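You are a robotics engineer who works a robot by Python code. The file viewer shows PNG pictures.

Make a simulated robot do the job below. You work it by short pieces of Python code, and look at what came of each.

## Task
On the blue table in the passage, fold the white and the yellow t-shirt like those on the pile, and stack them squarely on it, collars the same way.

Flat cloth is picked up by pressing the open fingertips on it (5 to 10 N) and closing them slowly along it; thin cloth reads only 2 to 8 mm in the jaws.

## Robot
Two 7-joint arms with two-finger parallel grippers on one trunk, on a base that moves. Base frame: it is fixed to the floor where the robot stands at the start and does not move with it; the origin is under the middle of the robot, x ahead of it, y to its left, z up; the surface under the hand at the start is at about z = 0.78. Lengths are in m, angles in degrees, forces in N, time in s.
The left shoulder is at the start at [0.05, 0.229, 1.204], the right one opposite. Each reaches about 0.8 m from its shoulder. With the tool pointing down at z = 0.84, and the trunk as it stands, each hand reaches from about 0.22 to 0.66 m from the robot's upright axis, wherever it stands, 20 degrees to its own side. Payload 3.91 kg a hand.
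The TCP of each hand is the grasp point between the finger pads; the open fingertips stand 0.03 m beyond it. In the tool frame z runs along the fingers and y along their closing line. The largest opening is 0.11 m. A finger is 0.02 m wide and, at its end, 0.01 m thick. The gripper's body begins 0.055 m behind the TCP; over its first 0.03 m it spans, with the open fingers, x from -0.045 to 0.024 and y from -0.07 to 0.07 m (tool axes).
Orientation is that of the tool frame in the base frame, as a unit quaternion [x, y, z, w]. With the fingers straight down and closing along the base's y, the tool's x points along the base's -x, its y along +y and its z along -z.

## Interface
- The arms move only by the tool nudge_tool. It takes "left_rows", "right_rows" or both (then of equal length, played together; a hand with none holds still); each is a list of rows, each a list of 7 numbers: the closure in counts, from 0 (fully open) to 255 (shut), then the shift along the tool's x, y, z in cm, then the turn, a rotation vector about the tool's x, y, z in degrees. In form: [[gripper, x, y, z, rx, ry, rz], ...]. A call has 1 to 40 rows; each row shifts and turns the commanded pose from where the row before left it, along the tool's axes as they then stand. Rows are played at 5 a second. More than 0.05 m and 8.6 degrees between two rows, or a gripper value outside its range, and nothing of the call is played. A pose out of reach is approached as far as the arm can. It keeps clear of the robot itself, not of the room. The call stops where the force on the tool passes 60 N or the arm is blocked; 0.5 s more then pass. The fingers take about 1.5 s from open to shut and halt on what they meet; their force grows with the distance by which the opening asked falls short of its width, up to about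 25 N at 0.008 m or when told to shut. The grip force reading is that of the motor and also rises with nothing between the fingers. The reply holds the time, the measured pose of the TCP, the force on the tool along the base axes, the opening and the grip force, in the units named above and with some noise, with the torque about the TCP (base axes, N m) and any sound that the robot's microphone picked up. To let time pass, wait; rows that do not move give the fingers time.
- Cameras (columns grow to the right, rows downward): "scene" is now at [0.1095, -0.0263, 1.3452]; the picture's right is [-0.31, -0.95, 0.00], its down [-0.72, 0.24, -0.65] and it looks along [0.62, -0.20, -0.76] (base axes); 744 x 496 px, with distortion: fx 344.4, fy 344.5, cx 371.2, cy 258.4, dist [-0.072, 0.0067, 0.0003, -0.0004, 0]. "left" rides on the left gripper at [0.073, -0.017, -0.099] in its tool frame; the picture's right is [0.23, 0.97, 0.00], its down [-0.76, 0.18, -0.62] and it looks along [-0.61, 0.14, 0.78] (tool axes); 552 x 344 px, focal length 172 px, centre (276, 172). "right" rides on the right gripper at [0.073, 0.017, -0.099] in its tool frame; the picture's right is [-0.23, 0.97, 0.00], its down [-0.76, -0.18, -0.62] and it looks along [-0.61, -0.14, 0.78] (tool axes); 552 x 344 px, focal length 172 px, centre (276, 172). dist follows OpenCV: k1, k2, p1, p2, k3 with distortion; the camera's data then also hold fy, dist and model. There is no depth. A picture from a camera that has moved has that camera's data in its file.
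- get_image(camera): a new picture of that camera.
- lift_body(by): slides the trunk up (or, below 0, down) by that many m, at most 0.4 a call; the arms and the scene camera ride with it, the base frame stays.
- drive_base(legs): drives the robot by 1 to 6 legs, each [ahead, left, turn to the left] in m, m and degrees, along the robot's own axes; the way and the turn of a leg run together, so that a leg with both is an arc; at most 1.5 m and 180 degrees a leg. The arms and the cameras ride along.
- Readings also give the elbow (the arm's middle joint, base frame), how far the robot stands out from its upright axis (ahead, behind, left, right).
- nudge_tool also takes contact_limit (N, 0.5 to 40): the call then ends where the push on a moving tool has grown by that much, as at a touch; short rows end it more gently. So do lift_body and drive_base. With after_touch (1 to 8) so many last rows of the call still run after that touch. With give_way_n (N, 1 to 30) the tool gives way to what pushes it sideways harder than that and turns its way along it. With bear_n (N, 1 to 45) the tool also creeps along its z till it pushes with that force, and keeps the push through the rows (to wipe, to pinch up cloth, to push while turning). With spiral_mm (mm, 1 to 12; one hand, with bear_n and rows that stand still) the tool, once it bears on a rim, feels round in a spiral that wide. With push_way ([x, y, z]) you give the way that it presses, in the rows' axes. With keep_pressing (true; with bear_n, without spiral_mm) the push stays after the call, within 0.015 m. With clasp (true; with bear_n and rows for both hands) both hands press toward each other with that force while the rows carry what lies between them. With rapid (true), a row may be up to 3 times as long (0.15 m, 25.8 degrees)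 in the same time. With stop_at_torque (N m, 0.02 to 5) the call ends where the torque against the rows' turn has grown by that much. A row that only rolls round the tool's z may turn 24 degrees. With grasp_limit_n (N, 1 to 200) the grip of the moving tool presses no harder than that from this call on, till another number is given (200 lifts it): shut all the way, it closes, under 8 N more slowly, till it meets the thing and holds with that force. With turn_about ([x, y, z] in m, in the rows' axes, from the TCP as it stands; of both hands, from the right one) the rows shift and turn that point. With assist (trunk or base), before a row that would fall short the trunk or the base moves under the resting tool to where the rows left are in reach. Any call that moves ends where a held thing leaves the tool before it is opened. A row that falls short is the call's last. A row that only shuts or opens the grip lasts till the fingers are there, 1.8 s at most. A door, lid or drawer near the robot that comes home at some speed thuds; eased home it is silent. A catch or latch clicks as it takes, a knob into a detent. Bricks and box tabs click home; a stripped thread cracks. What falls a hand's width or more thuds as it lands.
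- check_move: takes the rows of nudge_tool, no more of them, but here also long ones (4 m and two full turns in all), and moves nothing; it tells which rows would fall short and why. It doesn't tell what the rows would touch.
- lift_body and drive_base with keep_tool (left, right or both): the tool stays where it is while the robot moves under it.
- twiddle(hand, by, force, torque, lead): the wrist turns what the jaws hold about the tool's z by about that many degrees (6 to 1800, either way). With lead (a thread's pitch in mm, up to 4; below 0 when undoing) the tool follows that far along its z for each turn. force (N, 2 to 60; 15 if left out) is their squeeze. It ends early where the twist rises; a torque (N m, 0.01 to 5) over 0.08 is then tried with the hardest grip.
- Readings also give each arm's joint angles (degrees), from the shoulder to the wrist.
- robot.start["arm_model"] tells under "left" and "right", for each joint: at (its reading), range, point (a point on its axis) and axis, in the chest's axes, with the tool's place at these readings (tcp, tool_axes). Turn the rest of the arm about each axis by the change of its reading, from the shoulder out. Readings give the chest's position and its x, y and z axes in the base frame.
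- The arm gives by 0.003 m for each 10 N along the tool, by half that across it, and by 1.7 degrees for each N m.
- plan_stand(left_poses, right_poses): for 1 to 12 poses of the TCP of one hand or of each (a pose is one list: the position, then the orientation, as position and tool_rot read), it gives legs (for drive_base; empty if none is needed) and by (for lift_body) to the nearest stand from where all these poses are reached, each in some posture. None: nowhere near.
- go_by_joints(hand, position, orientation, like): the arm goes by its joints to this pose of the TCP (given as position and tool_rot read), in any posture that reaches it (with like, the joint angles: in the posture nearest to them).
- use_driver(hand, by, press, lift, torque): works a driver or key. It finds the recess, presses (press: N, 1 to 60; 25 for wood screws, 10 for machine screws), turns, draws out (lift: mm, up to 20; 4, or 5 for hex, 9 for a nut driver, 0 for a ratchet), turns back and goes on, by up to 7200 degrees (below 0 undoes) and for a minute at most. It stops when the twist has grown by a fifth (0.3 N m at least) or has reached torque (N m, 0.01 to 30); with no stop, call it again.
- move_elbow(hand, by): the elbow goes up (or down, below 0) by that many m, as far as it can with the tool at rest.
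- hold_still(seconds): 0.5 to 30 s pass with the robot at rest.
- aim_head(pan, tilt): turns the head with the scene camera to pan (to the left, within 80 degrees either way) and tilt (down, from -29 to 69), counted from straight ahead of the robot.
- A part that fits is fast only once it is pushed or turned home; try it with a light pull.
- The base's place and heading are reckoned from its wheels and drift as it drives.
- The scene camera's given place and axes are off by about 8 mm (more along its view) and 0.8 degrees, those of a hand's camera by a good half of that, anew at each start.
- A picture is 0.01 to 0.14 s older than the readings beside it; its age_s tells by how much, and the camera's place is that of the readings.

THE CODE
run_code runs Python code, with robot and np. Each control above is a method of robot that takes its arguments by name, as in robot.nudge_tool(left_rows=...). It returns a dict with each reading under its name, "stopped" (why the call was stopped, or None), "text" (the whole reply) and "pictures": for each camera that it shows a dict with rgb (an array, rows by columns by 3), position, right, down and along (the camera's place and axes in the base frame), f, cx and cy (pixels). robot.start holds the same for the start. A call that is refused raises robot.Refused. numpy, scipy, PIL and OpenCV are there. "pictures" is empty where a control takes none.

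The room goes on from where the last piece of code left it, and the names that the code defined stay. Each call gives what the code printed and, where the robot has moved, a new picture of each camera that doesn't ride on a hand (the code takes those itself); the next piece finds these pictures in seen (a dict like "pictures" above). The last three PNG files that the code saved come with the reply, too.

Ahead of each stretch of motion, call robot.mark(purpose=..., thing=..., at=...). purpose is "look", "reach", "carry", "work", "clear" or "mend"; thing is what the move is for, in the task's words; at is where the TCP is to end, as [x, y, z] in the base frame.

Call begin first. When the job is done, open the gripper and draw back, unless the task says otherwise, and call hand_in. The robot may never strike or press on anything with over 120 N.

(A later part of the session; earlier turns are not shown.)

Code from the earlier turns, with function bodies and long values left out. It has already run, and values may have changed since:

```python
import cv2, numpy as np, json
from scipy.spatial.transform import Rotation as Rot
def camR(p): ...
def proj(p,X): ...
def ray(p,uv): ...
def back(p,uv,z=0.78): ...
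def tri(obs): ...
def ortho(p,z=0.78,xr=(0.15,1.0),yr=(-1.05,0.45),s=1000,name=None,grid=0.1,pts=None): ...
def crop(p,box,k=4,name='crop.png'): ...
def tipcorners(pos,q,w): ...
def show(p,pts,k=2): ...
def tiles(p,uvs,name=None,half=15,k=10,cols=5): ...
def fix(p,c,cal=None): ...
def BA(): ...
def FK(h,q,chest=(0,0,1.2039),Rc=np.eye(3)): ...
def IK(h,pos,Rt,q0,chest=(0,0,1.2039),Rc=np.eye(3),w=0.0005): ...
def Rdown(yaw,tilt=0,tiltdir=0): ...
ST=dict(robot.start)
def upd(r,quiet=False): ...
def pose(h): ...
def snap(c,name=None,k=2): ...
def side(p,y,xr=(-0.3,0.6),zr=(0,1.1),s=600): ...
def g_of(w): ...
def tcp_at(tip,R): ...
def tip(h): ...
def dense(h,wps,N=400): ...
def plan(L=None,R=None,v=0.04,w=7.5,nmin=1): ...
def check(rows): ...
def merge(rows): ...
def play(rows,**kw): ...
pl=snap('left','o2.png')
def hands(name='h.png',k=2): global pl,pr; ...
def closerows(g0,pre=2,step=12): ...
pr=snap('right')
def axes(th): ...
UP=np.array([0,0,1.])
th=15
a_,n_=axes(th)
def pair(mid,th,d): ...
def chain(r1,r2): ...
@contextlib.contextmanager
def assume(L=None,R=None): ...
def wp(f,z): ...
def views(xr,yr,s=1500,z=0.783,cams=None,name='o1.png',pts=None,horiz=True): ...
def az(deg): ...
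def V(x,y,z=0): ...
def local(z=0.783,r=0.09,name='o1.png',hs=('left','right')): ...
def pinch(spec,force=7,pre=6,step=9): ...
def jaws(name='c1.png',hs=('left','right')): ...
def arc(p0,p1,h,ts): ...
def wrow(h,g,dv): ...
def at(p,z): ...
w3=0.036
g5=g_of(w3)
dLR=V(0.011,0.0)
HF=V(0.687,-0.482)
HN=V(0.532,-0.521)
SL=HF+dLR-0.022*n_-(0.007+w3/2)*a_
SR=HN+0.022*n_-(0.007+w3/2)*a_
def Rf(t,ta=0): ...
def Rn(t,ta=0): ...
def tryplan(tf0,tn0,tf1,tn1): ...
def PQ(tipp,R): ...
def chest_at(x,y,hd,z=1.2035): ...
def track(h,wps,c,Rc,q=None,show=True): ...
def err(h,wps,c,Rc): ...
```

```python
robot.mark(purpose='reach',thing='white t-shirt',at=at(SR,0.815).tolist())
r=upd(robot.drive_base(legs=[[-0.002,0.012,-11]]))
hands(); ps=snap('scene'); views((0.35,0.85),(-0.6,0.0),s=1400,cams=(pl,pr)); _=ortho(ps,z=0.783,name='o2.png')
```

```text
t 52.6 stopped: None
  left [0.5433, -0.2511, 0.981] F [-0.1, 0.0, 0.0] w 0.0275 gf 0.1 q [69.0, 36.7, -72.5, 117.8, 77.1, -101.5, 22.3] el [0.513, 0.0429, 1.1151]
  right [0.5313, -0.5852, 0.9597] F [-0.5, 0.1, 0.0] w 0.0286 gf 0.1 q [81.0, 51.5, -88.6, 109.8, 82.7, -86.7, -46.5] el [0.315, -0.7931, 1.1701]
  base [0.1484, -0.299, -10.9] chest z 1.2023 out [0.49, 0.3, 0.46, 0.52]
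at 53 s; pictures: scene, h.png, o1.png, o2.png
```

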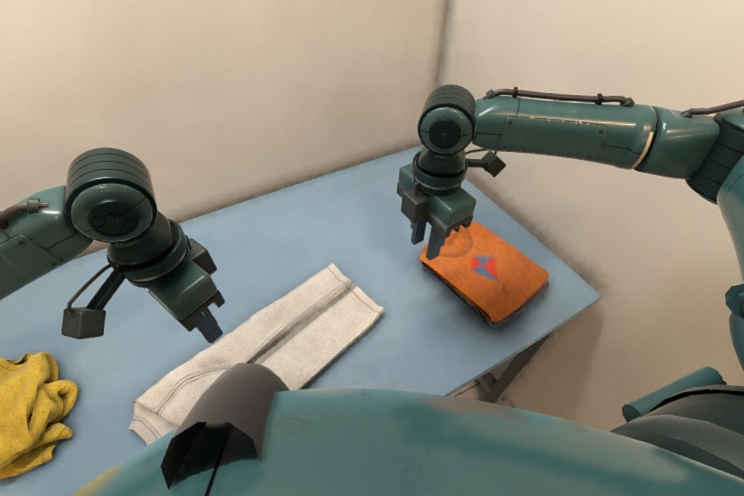

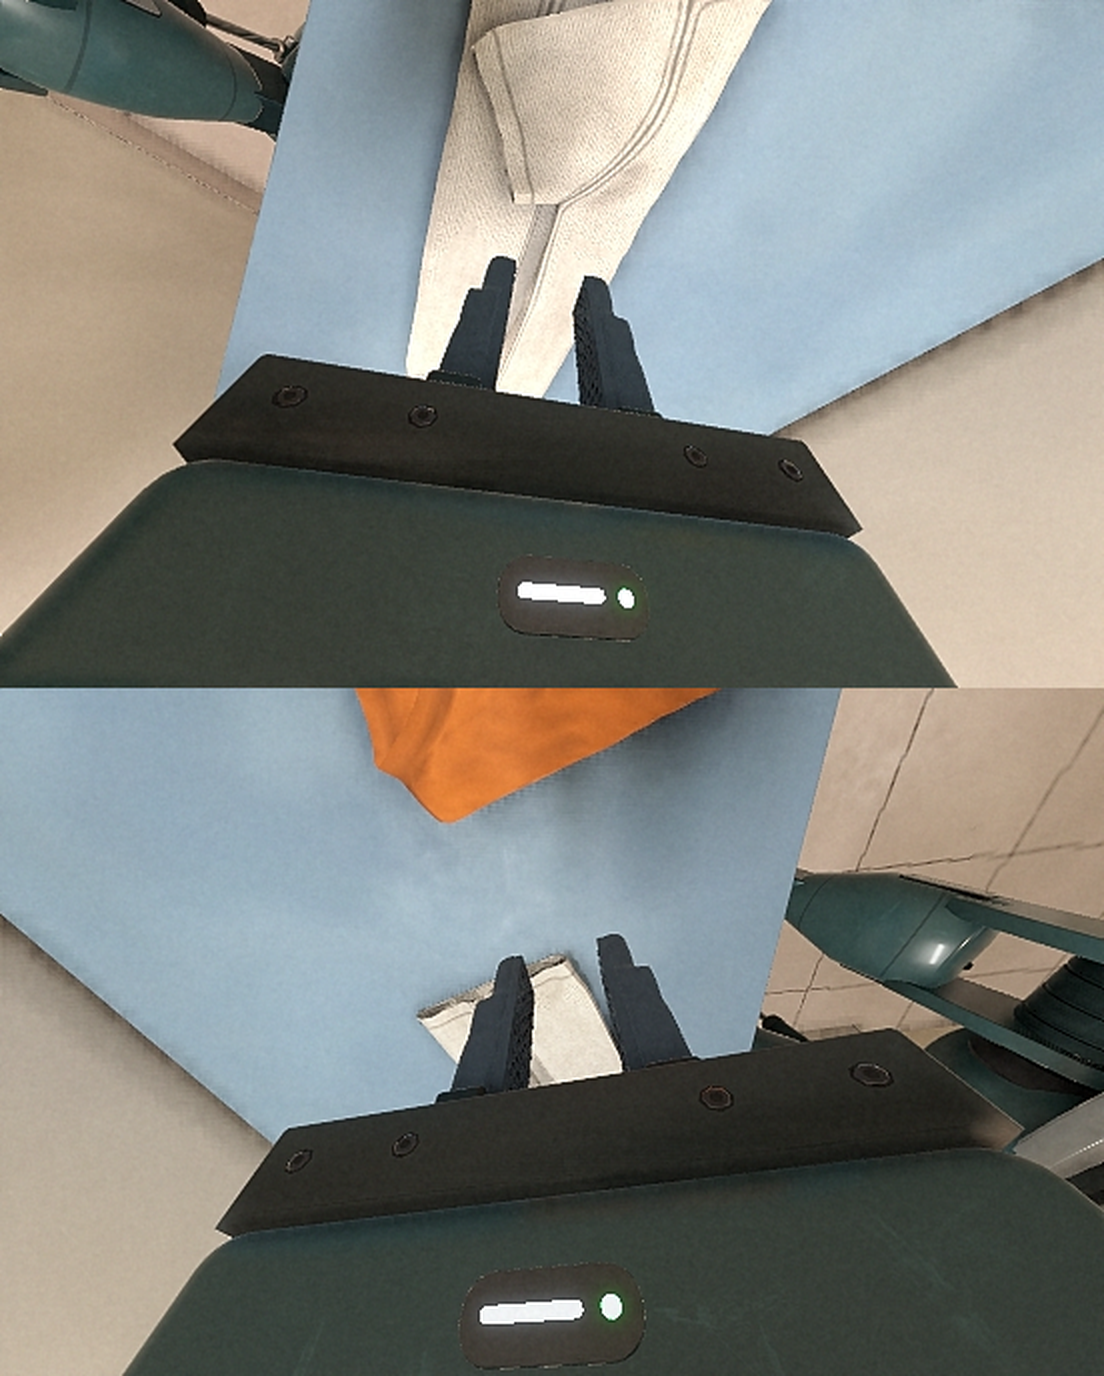

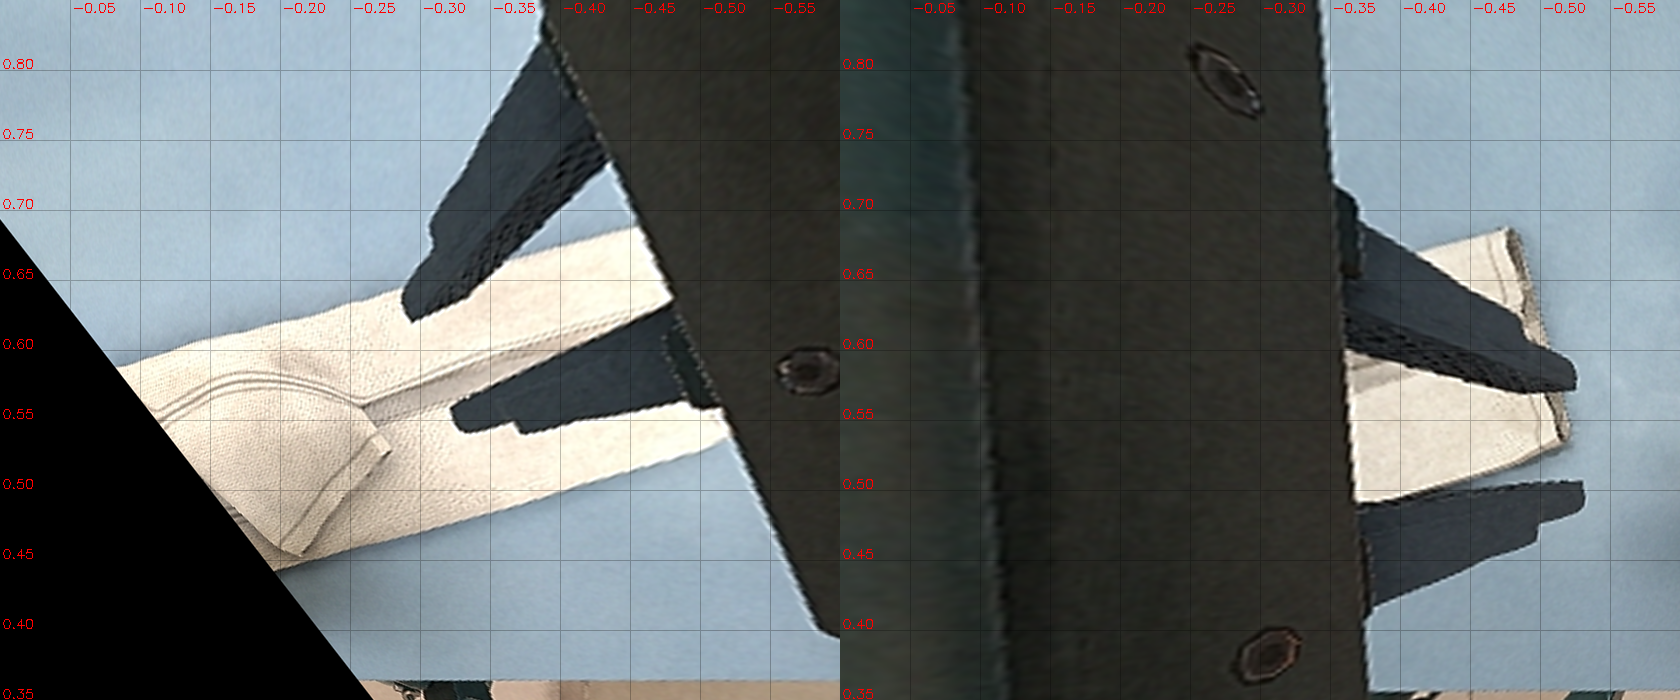

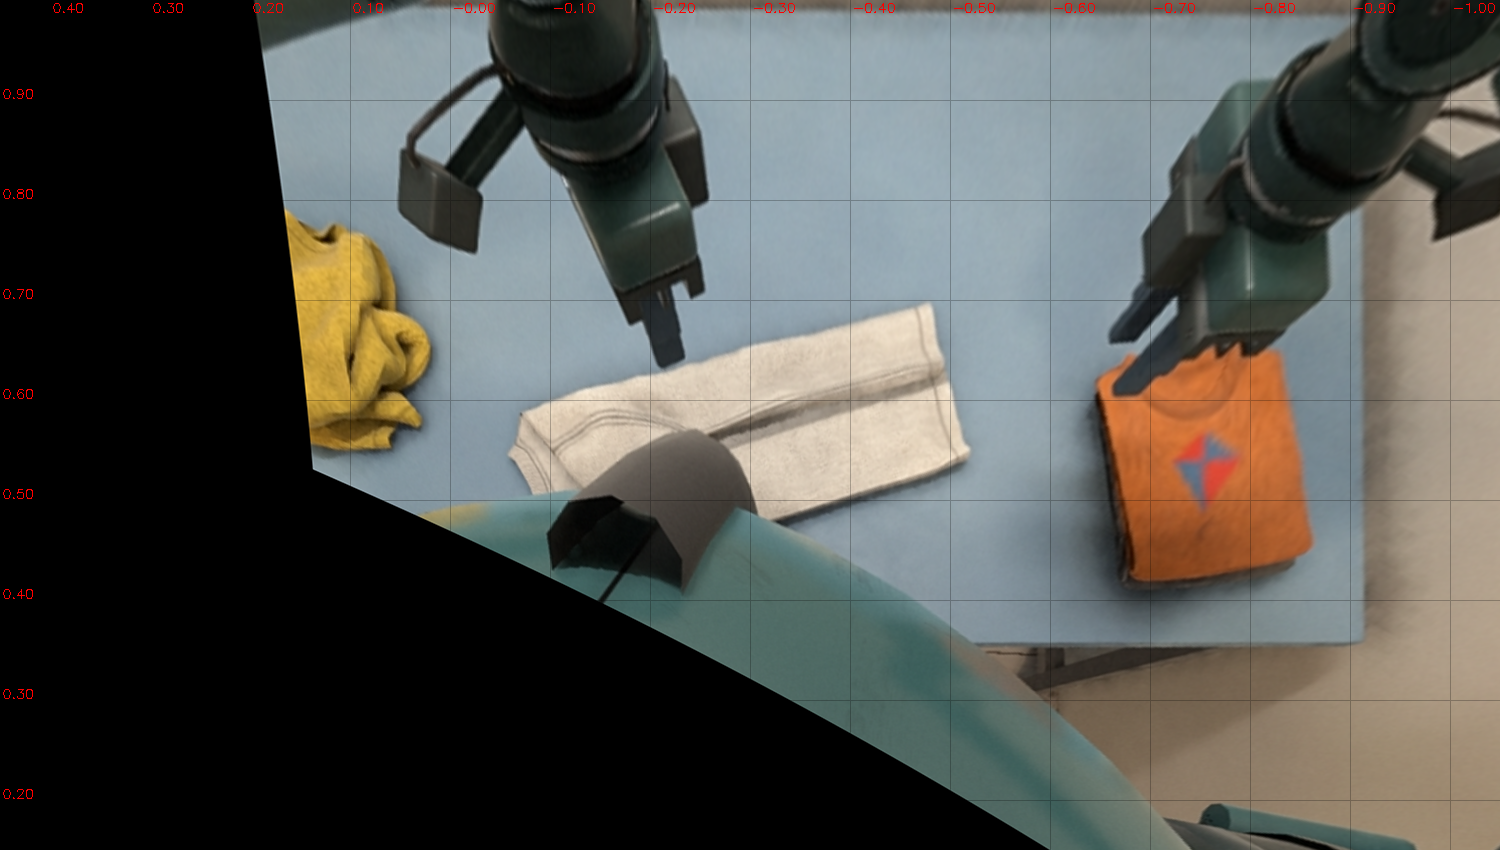

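```python
HF=V(0.687,-0.480); HN=V(0.534,-0.519)
SL=HF+V(0.008,0)-0.022*n_-(0.007+w3/2)*a_; SR=HN+0.022*n_-(0.007+w3/2)*a_
def tryplan(tf0,tn0,tf1,tn1):
    LA=[(0.45,V(0.635,-0.36,0.92),Rdown(65,tf0/2,th),g5),(0.82,at(SL,0.845),Rf(tf0),g5),(1,at(SL,0.805),Rf(tf0),g5)]
    RA=[(0.45,V(0.535,-0.54,0.88),Rdown(-130,tn0*0.7,th),g5),(0.82,at(SR,0.835),Rn(tn0),g5),(1,at(SR,0.803),Rn(tn0),g5)]
    rA=plan(LA,RA,v=0.045,w=8)
    l0=at(SL-0.014*a_,0.788); r0=at(SR-0.014*a_,0.785); ts=np.linspace(0,1,9)[1:]
    LB=[(0.02,l0,Rf(tf0),g5)]+[(t*.85,p,Rf(tf0+(tf1-tf0)*t),g5) for t,p in zip(ts,arc(l0,at(l0-0.33*a_,0.805),0.11,ts))]+[(1,at(l0-0.375*a_,0.8),Rf(tf1,10),g5)]
    RB=[(0.02,r0,Rn(tn0),g5)]+[(t*.85,p,Rn(tn0+(tn1-tn0)*t),g5) for t,p in zip(ts,arc(r0,at(r0-0.33*a_,0.802),0.11,ts))]+[(1,at(r0-0.375*a_,0.8),Rn(tn1,10),g5)]
    with assume(LA,RA): rB=plan(LB,RB,v=0.045)
    print(len(rA['left_rows'])); t=check(chain(rA,rB)); return t,rA
for cfg in ((0,12,-8,5),(3,18,-10,5),(6,22,-12,8)):
    print(cfg); t,rA=tryplan(*cfg)
    if 'every row' in t: break
```

```text
(0, 12, -8, 5)
15
CHECK n= 28 every row is in reach
at 53 s; pictures: scene
```

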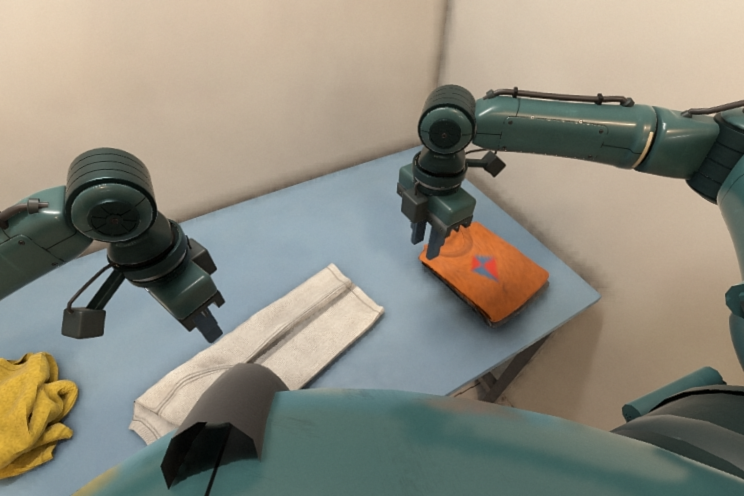

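```python
robot.mark(purpose='reach',thing='white t-shirt',at=at(SR,0.815).tolist())
play(rA); hands(); local(z=0.787)
```

```text
t 56.0 stopped: None
  left [0.6674, -0.4614, 0.8338] F [0.3, 0.0, 0.1] w 0.0357 gf 0.1 q [68.7, -15.4, -85.3, 29.1, 70.7, -77.3, -108.6] el [0.4909, -0.2289, 1.097]
  right [0.5427, -0.4909, 0.8323] F [-0.6, 0.1, 0.1] w 0.0355 gf 0.0 q [60.0, 38.7, -88.2, 106.7, 53.8, -72.4, 46.2] el [0.3391, -0.7451, 1.0749]
  > left joints allow a turn about the tool's z of: [60.0, -280.0]
  > right joints allow a turn about the tool's z of: [180.0, -240.0]
  base [0.1484, -0.299, -10.9] chest z 1.2022 out [0.62, 0.3, 0.3, 0.47]
at 56 s; pictures: scene, h.png, o1.png
```

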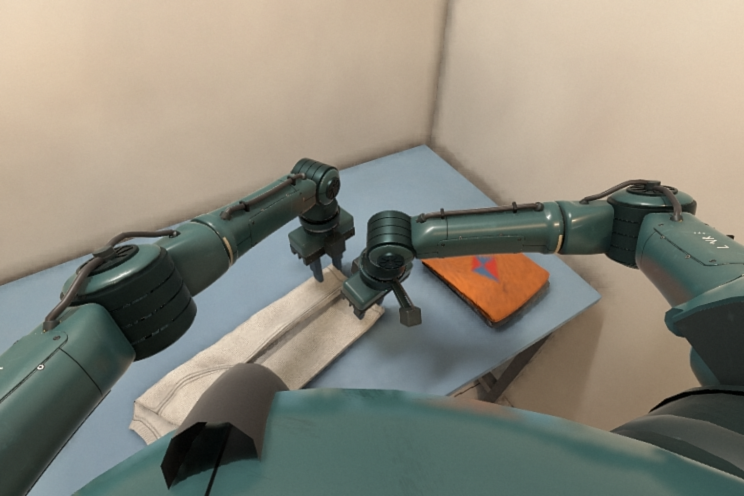

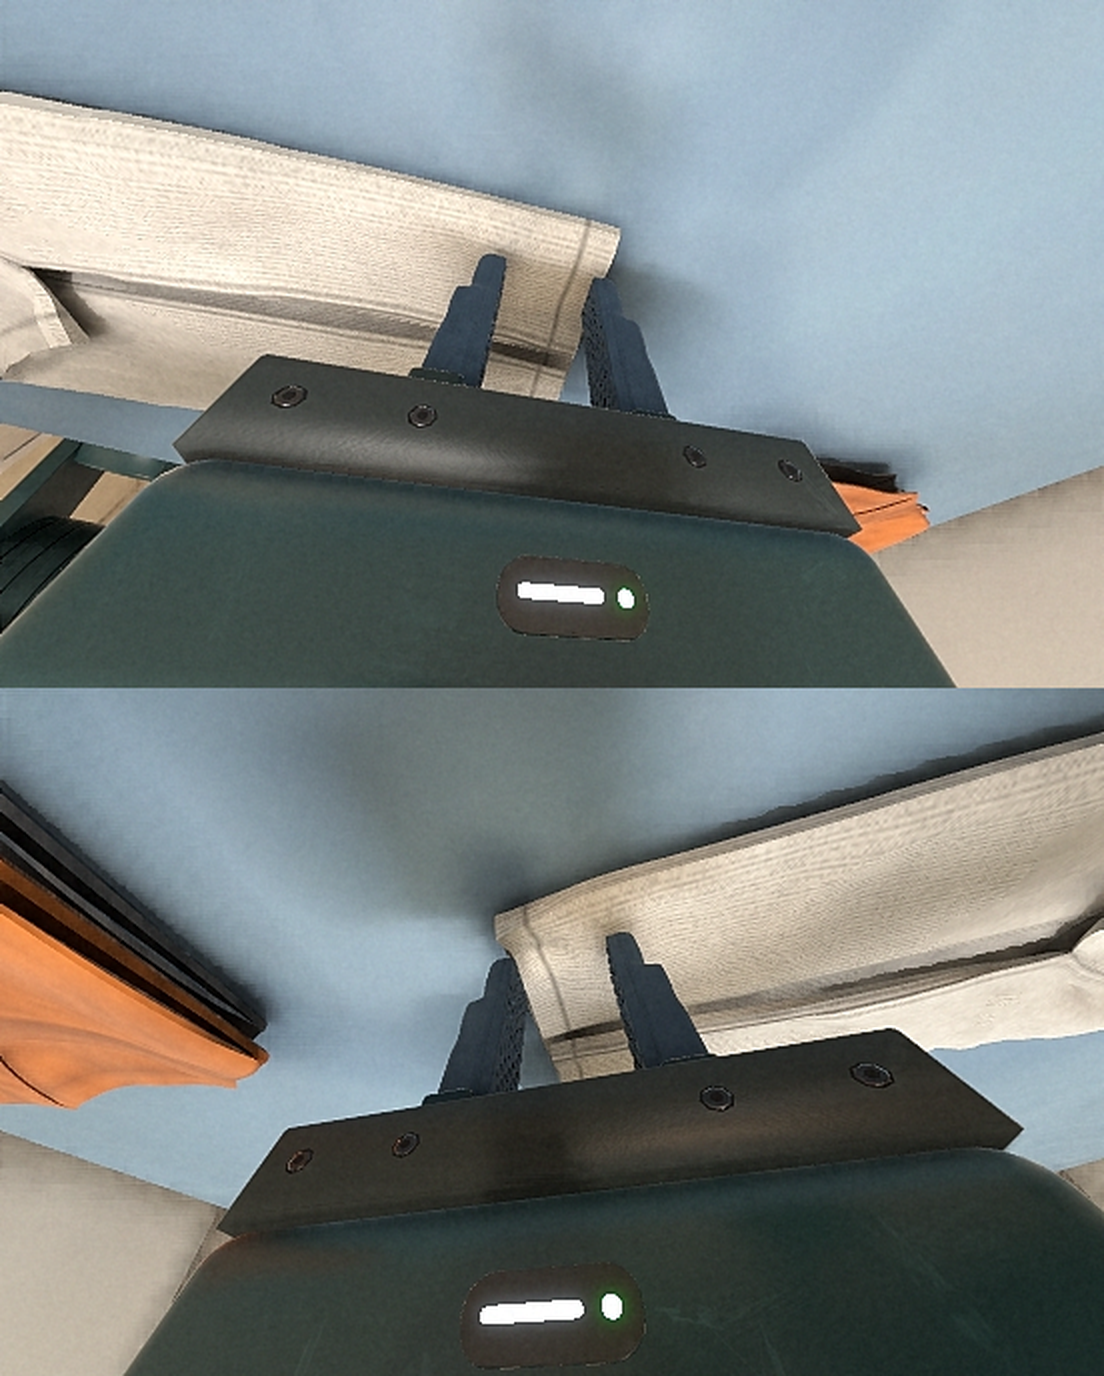

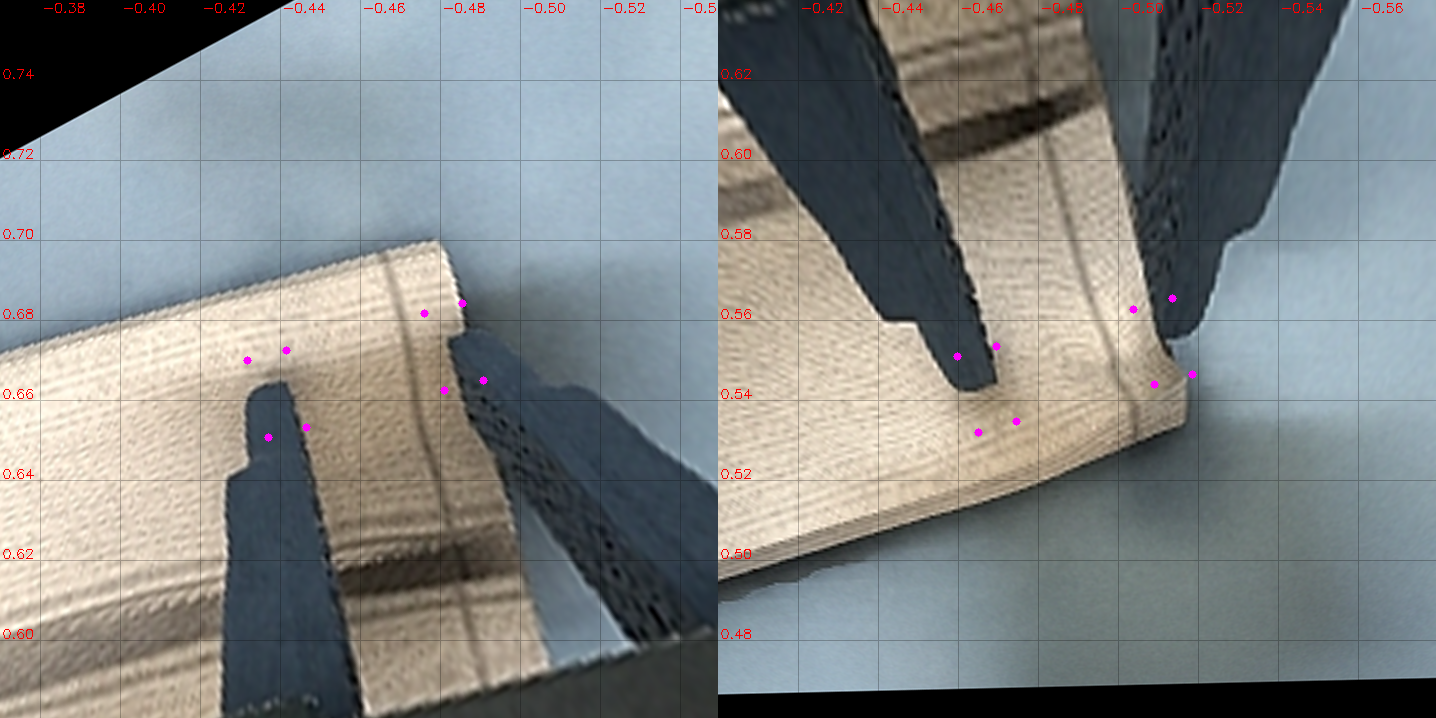

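```python
r=pinch({'left':dict(shift=-0.002*a_-0.012*UP,drift=-0.014*a_),'right':dict(shift=-0.002*a_-0.013*UP,drift=-0.014*a_)},pre=5)
hands(); print(tip('left'),tip('right')); jaws()
```

```text
t 58.9 stopped: None
  left [0.6629, -0.4478, 0.8156] F [0.5, -1.7, 6.1] w 0.0084 gf 11.3 q [66.3, -11.2, -85.7, 35.3, 69.0, -75.9, -106.2] el [0.4969, -0.2088, 1.0828]
  right [0.5409, -0.4757, 0.8146] F [0.2, -1.7, 7.7] w 0.0063 gf 8.5 q [57.8, 36.0, -88.9, 104.9, 50.5, -71.5, 47.9] el [0.343, -0.7329, 1.0629]
  > left joints allow a turn about the tool's z of: [60.0, -280.0]
  > right joints allow a turn about the tool's z of: [180.0, -250.0]
  base [0.1484, -0.299, -10.9] chest z 1.2025 out [0.61, 0.3, 0.3, 0.46]
[ 0.663 -0.448  0.786] [ 0.547 -0.474  0.785]
at 59 s; pictures: scene, h.png, c1.png
```

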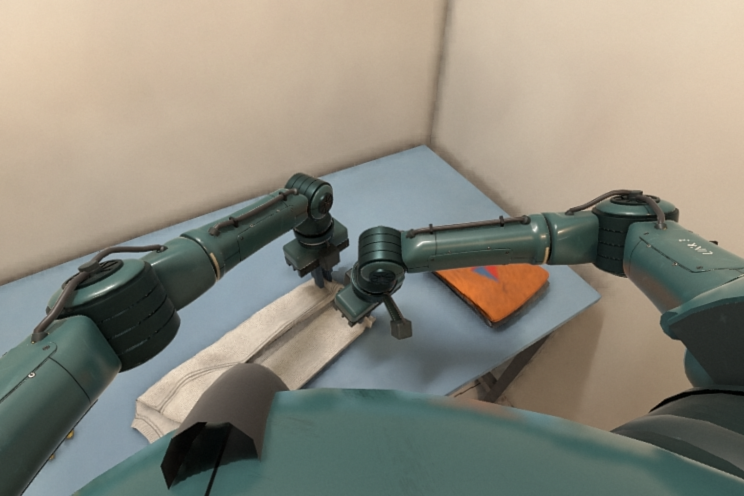

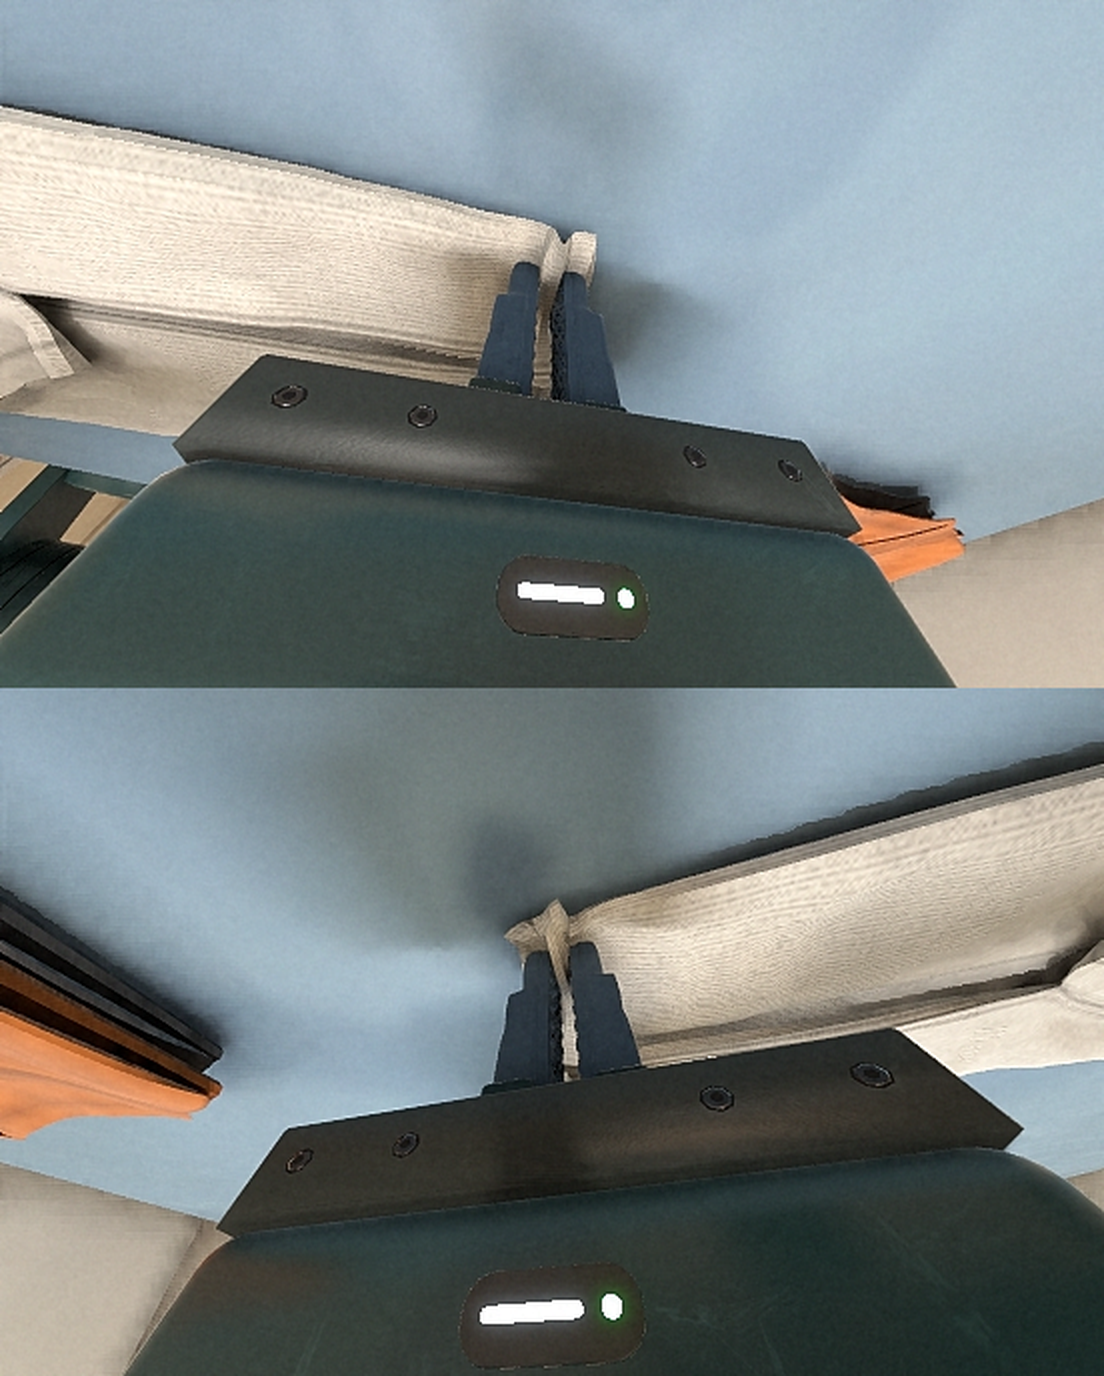

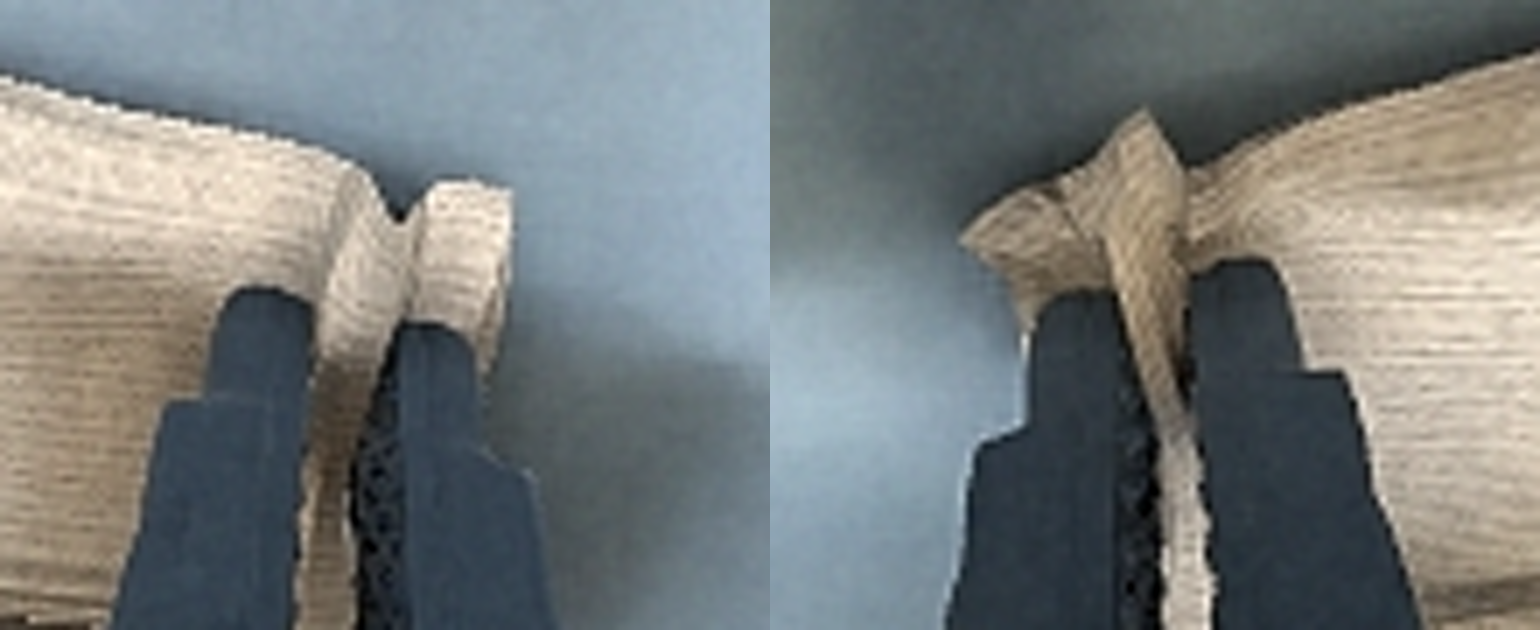

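```python
l0,r0=tip('left'),tip('right'); ts=np.linspace(0,1,11)[1:]
dv=-0.331*a_-0.007*n_
LB=[(t,p,Rf(-8*t),255) for t,p in zip(ts,arc(l0,at(l0+dv,0.808),0.115,ts))]
RB=[(t,p,Rn(12-7*t),255) for t,p in zip(ts,arc(r0,at(r0+dv,0.805),0.115,ts))]
rows=plan(LB,RB,v=0.026); t=check(rows)
if 'every row' in t:
    robot.mark(purpose='work',thing='white t-shirt',at=at(r0+dv,0.835).tolist())
    play(rows); hands(); ps=snap('scene'); views((0.35,0.75),(-0.42,0.0),s=1300,z=0.79)
```

```text
CHECK n= 18 every row is in reach
t 63.2 stopped: None
  left [0.5743, -0.1274, 0.8366] F [-0.4, -0.3, 0.1] w 0.0082 gf 11.1 q [56.8, 54.4, -81.0, 104.7, 74.7, -80.0, -104.4] el [0.449, 0.126, 1.098]
  right [0.4507, -0.1565, 0.8328] F [0.3, 0.0, 1.4] w 0.0061 gf 8.6 q [56.1, -18.1, -96.3, 78.8, 53.3, -87.2, 73.4] el [0.4112, -0.46, 1.04]
  > left joints allow a turn about the tool's z of: [70.0, -280.0]
  > right joints allow a turn about the tool's z of: [110.0, -250.0]
  base [0.1484, -0.299, -10.9] chest z 1.2026 out [0.48, 0.3, 0.54, 0.3]
at 63 s; pictures: scene, h.png, o1.png
```

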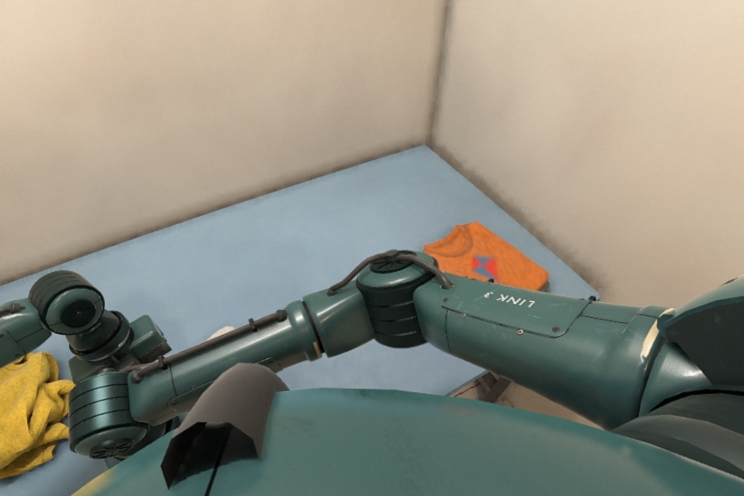

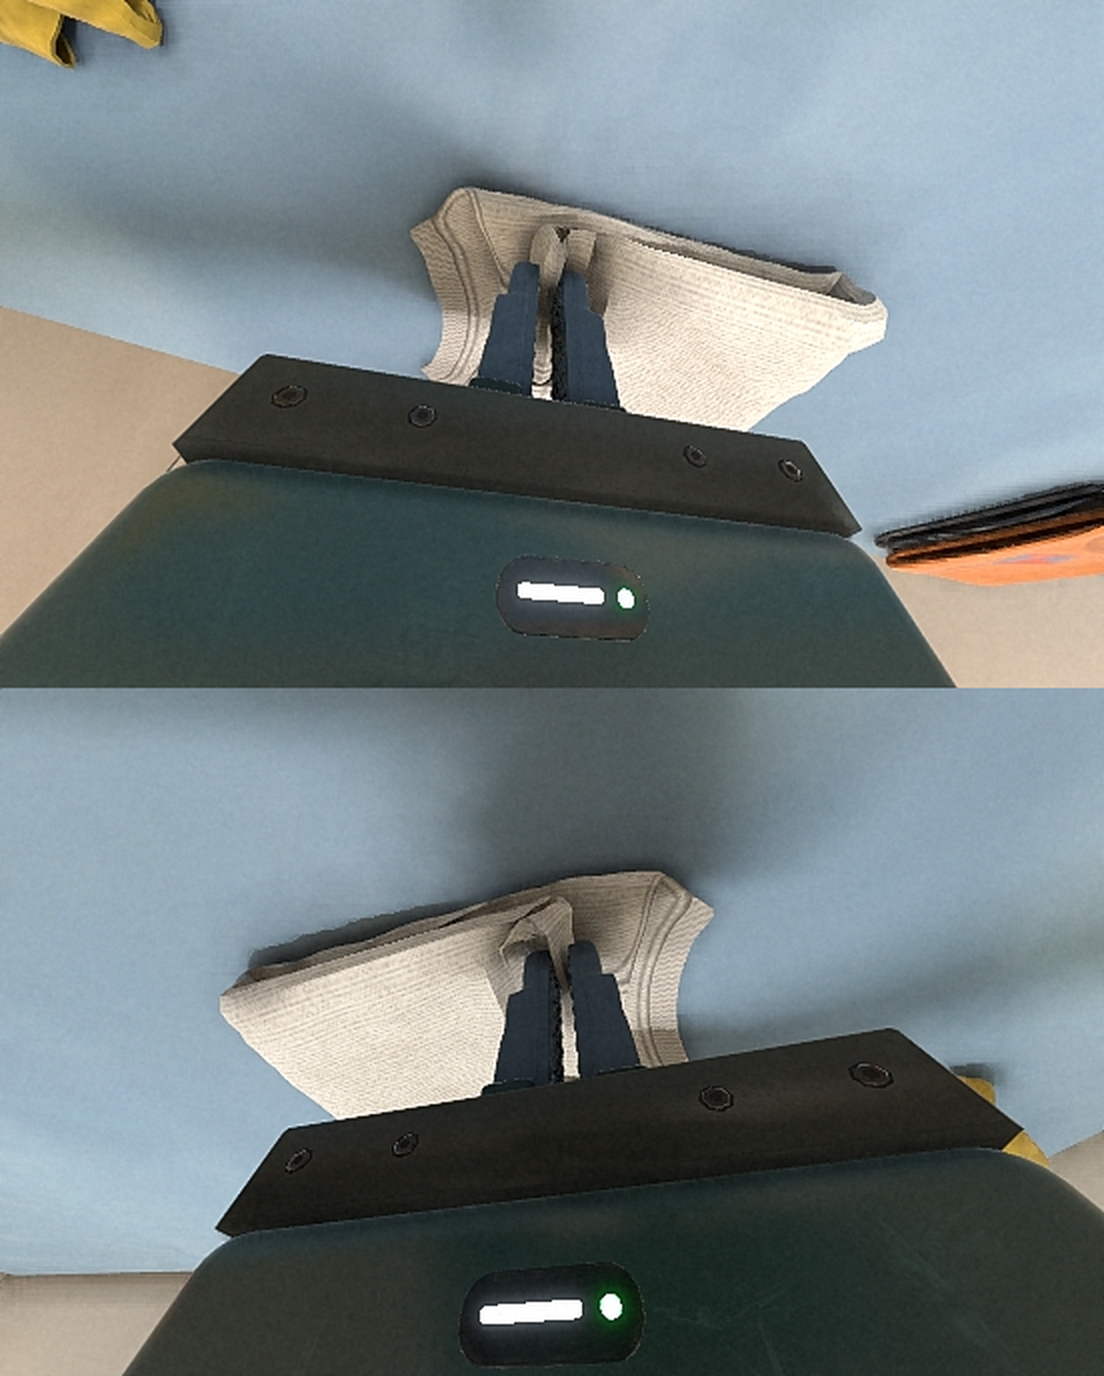

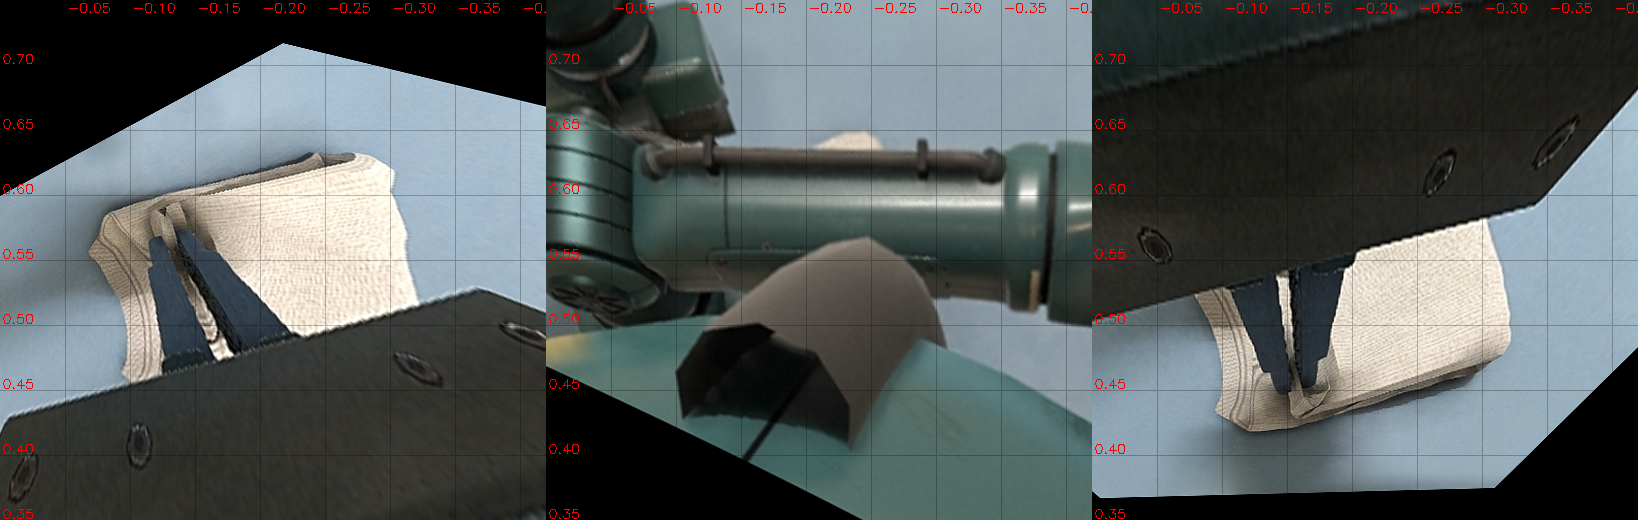

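```python
l0,r0=tip('left'),tip('right'); print(l0,r0)
g6=g_of(0.04)
LB=[(0.2,at(l0+0.003*a_,0.811),Rf(-8,4),g6),(0.35,at(l0+0.003*a_,0.808),Rf(-8,10),g6),(0.7,at(l0-0.05*a_,0.806),Rf(-8,12),g6),(1,at(l0-0.052*a_+0.01*n_,0.87),Rf(-8,12),g6)]
RB=[(0.2,at(r0+0.003*a_,0.809),Rn(5,4),g6),(0.35,at(r0+0.003*a_,0.806),Rn(5,10),g6),(0.7,at(r0-0.05*a_,0.804),Rn(5,12),g6),(1,at(r0-0.045*a_,0.865),Rn(5,12),g6)]
rows=plan(LB,RB,v=0.02); t=check(rows)
if 'every row' in t:
    robot.mark(purpose='work',thing='white t-shirt',at=at(r0-0.05*a_,0.834).tolist())
    play(rows); hands(); ps=snap('scene'); views((0.35,0.75),(-0.42,0.0),s=1800,z=0.795,cams=(pl,pr))
```

```text
[ 0.57  -0.128  0.807] [ 0.453 -0.156  0.803]
CHECK n= 11 every row is in reach
t 65.9 stopped: None
  left [0.5718, -0.0803, 0.8996] F [-0.1, 0.3, -0.1] w 0.0405 gf 0.2 q [63.7, 58.6, -79.7, 109.1, 78.3, -95.9, -103.2] el [0.447, 0.1412, 1.127]
  right [0.4406, -0.119, 0.8947] F [0.0, 1.0, -0.4] w 0.0397 gf 0.0 q [57.3, -18.3, -88.7, 84.8, 55.9, -85.4, 75.1] el [0.415, -0.4591, 1.048]
  > left joints allow a turn about the tool's z of: [70.0, -280.0]
  > right joints allow a turn about the tool's z of: [90.0, -250.0]
  base [0.1484, -0.299, -10.9] chest z 1.2028 out [0.48, 0.3, 0.55, 0.3]
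at 66 s; pictures: scene, h.png, o1.png
```

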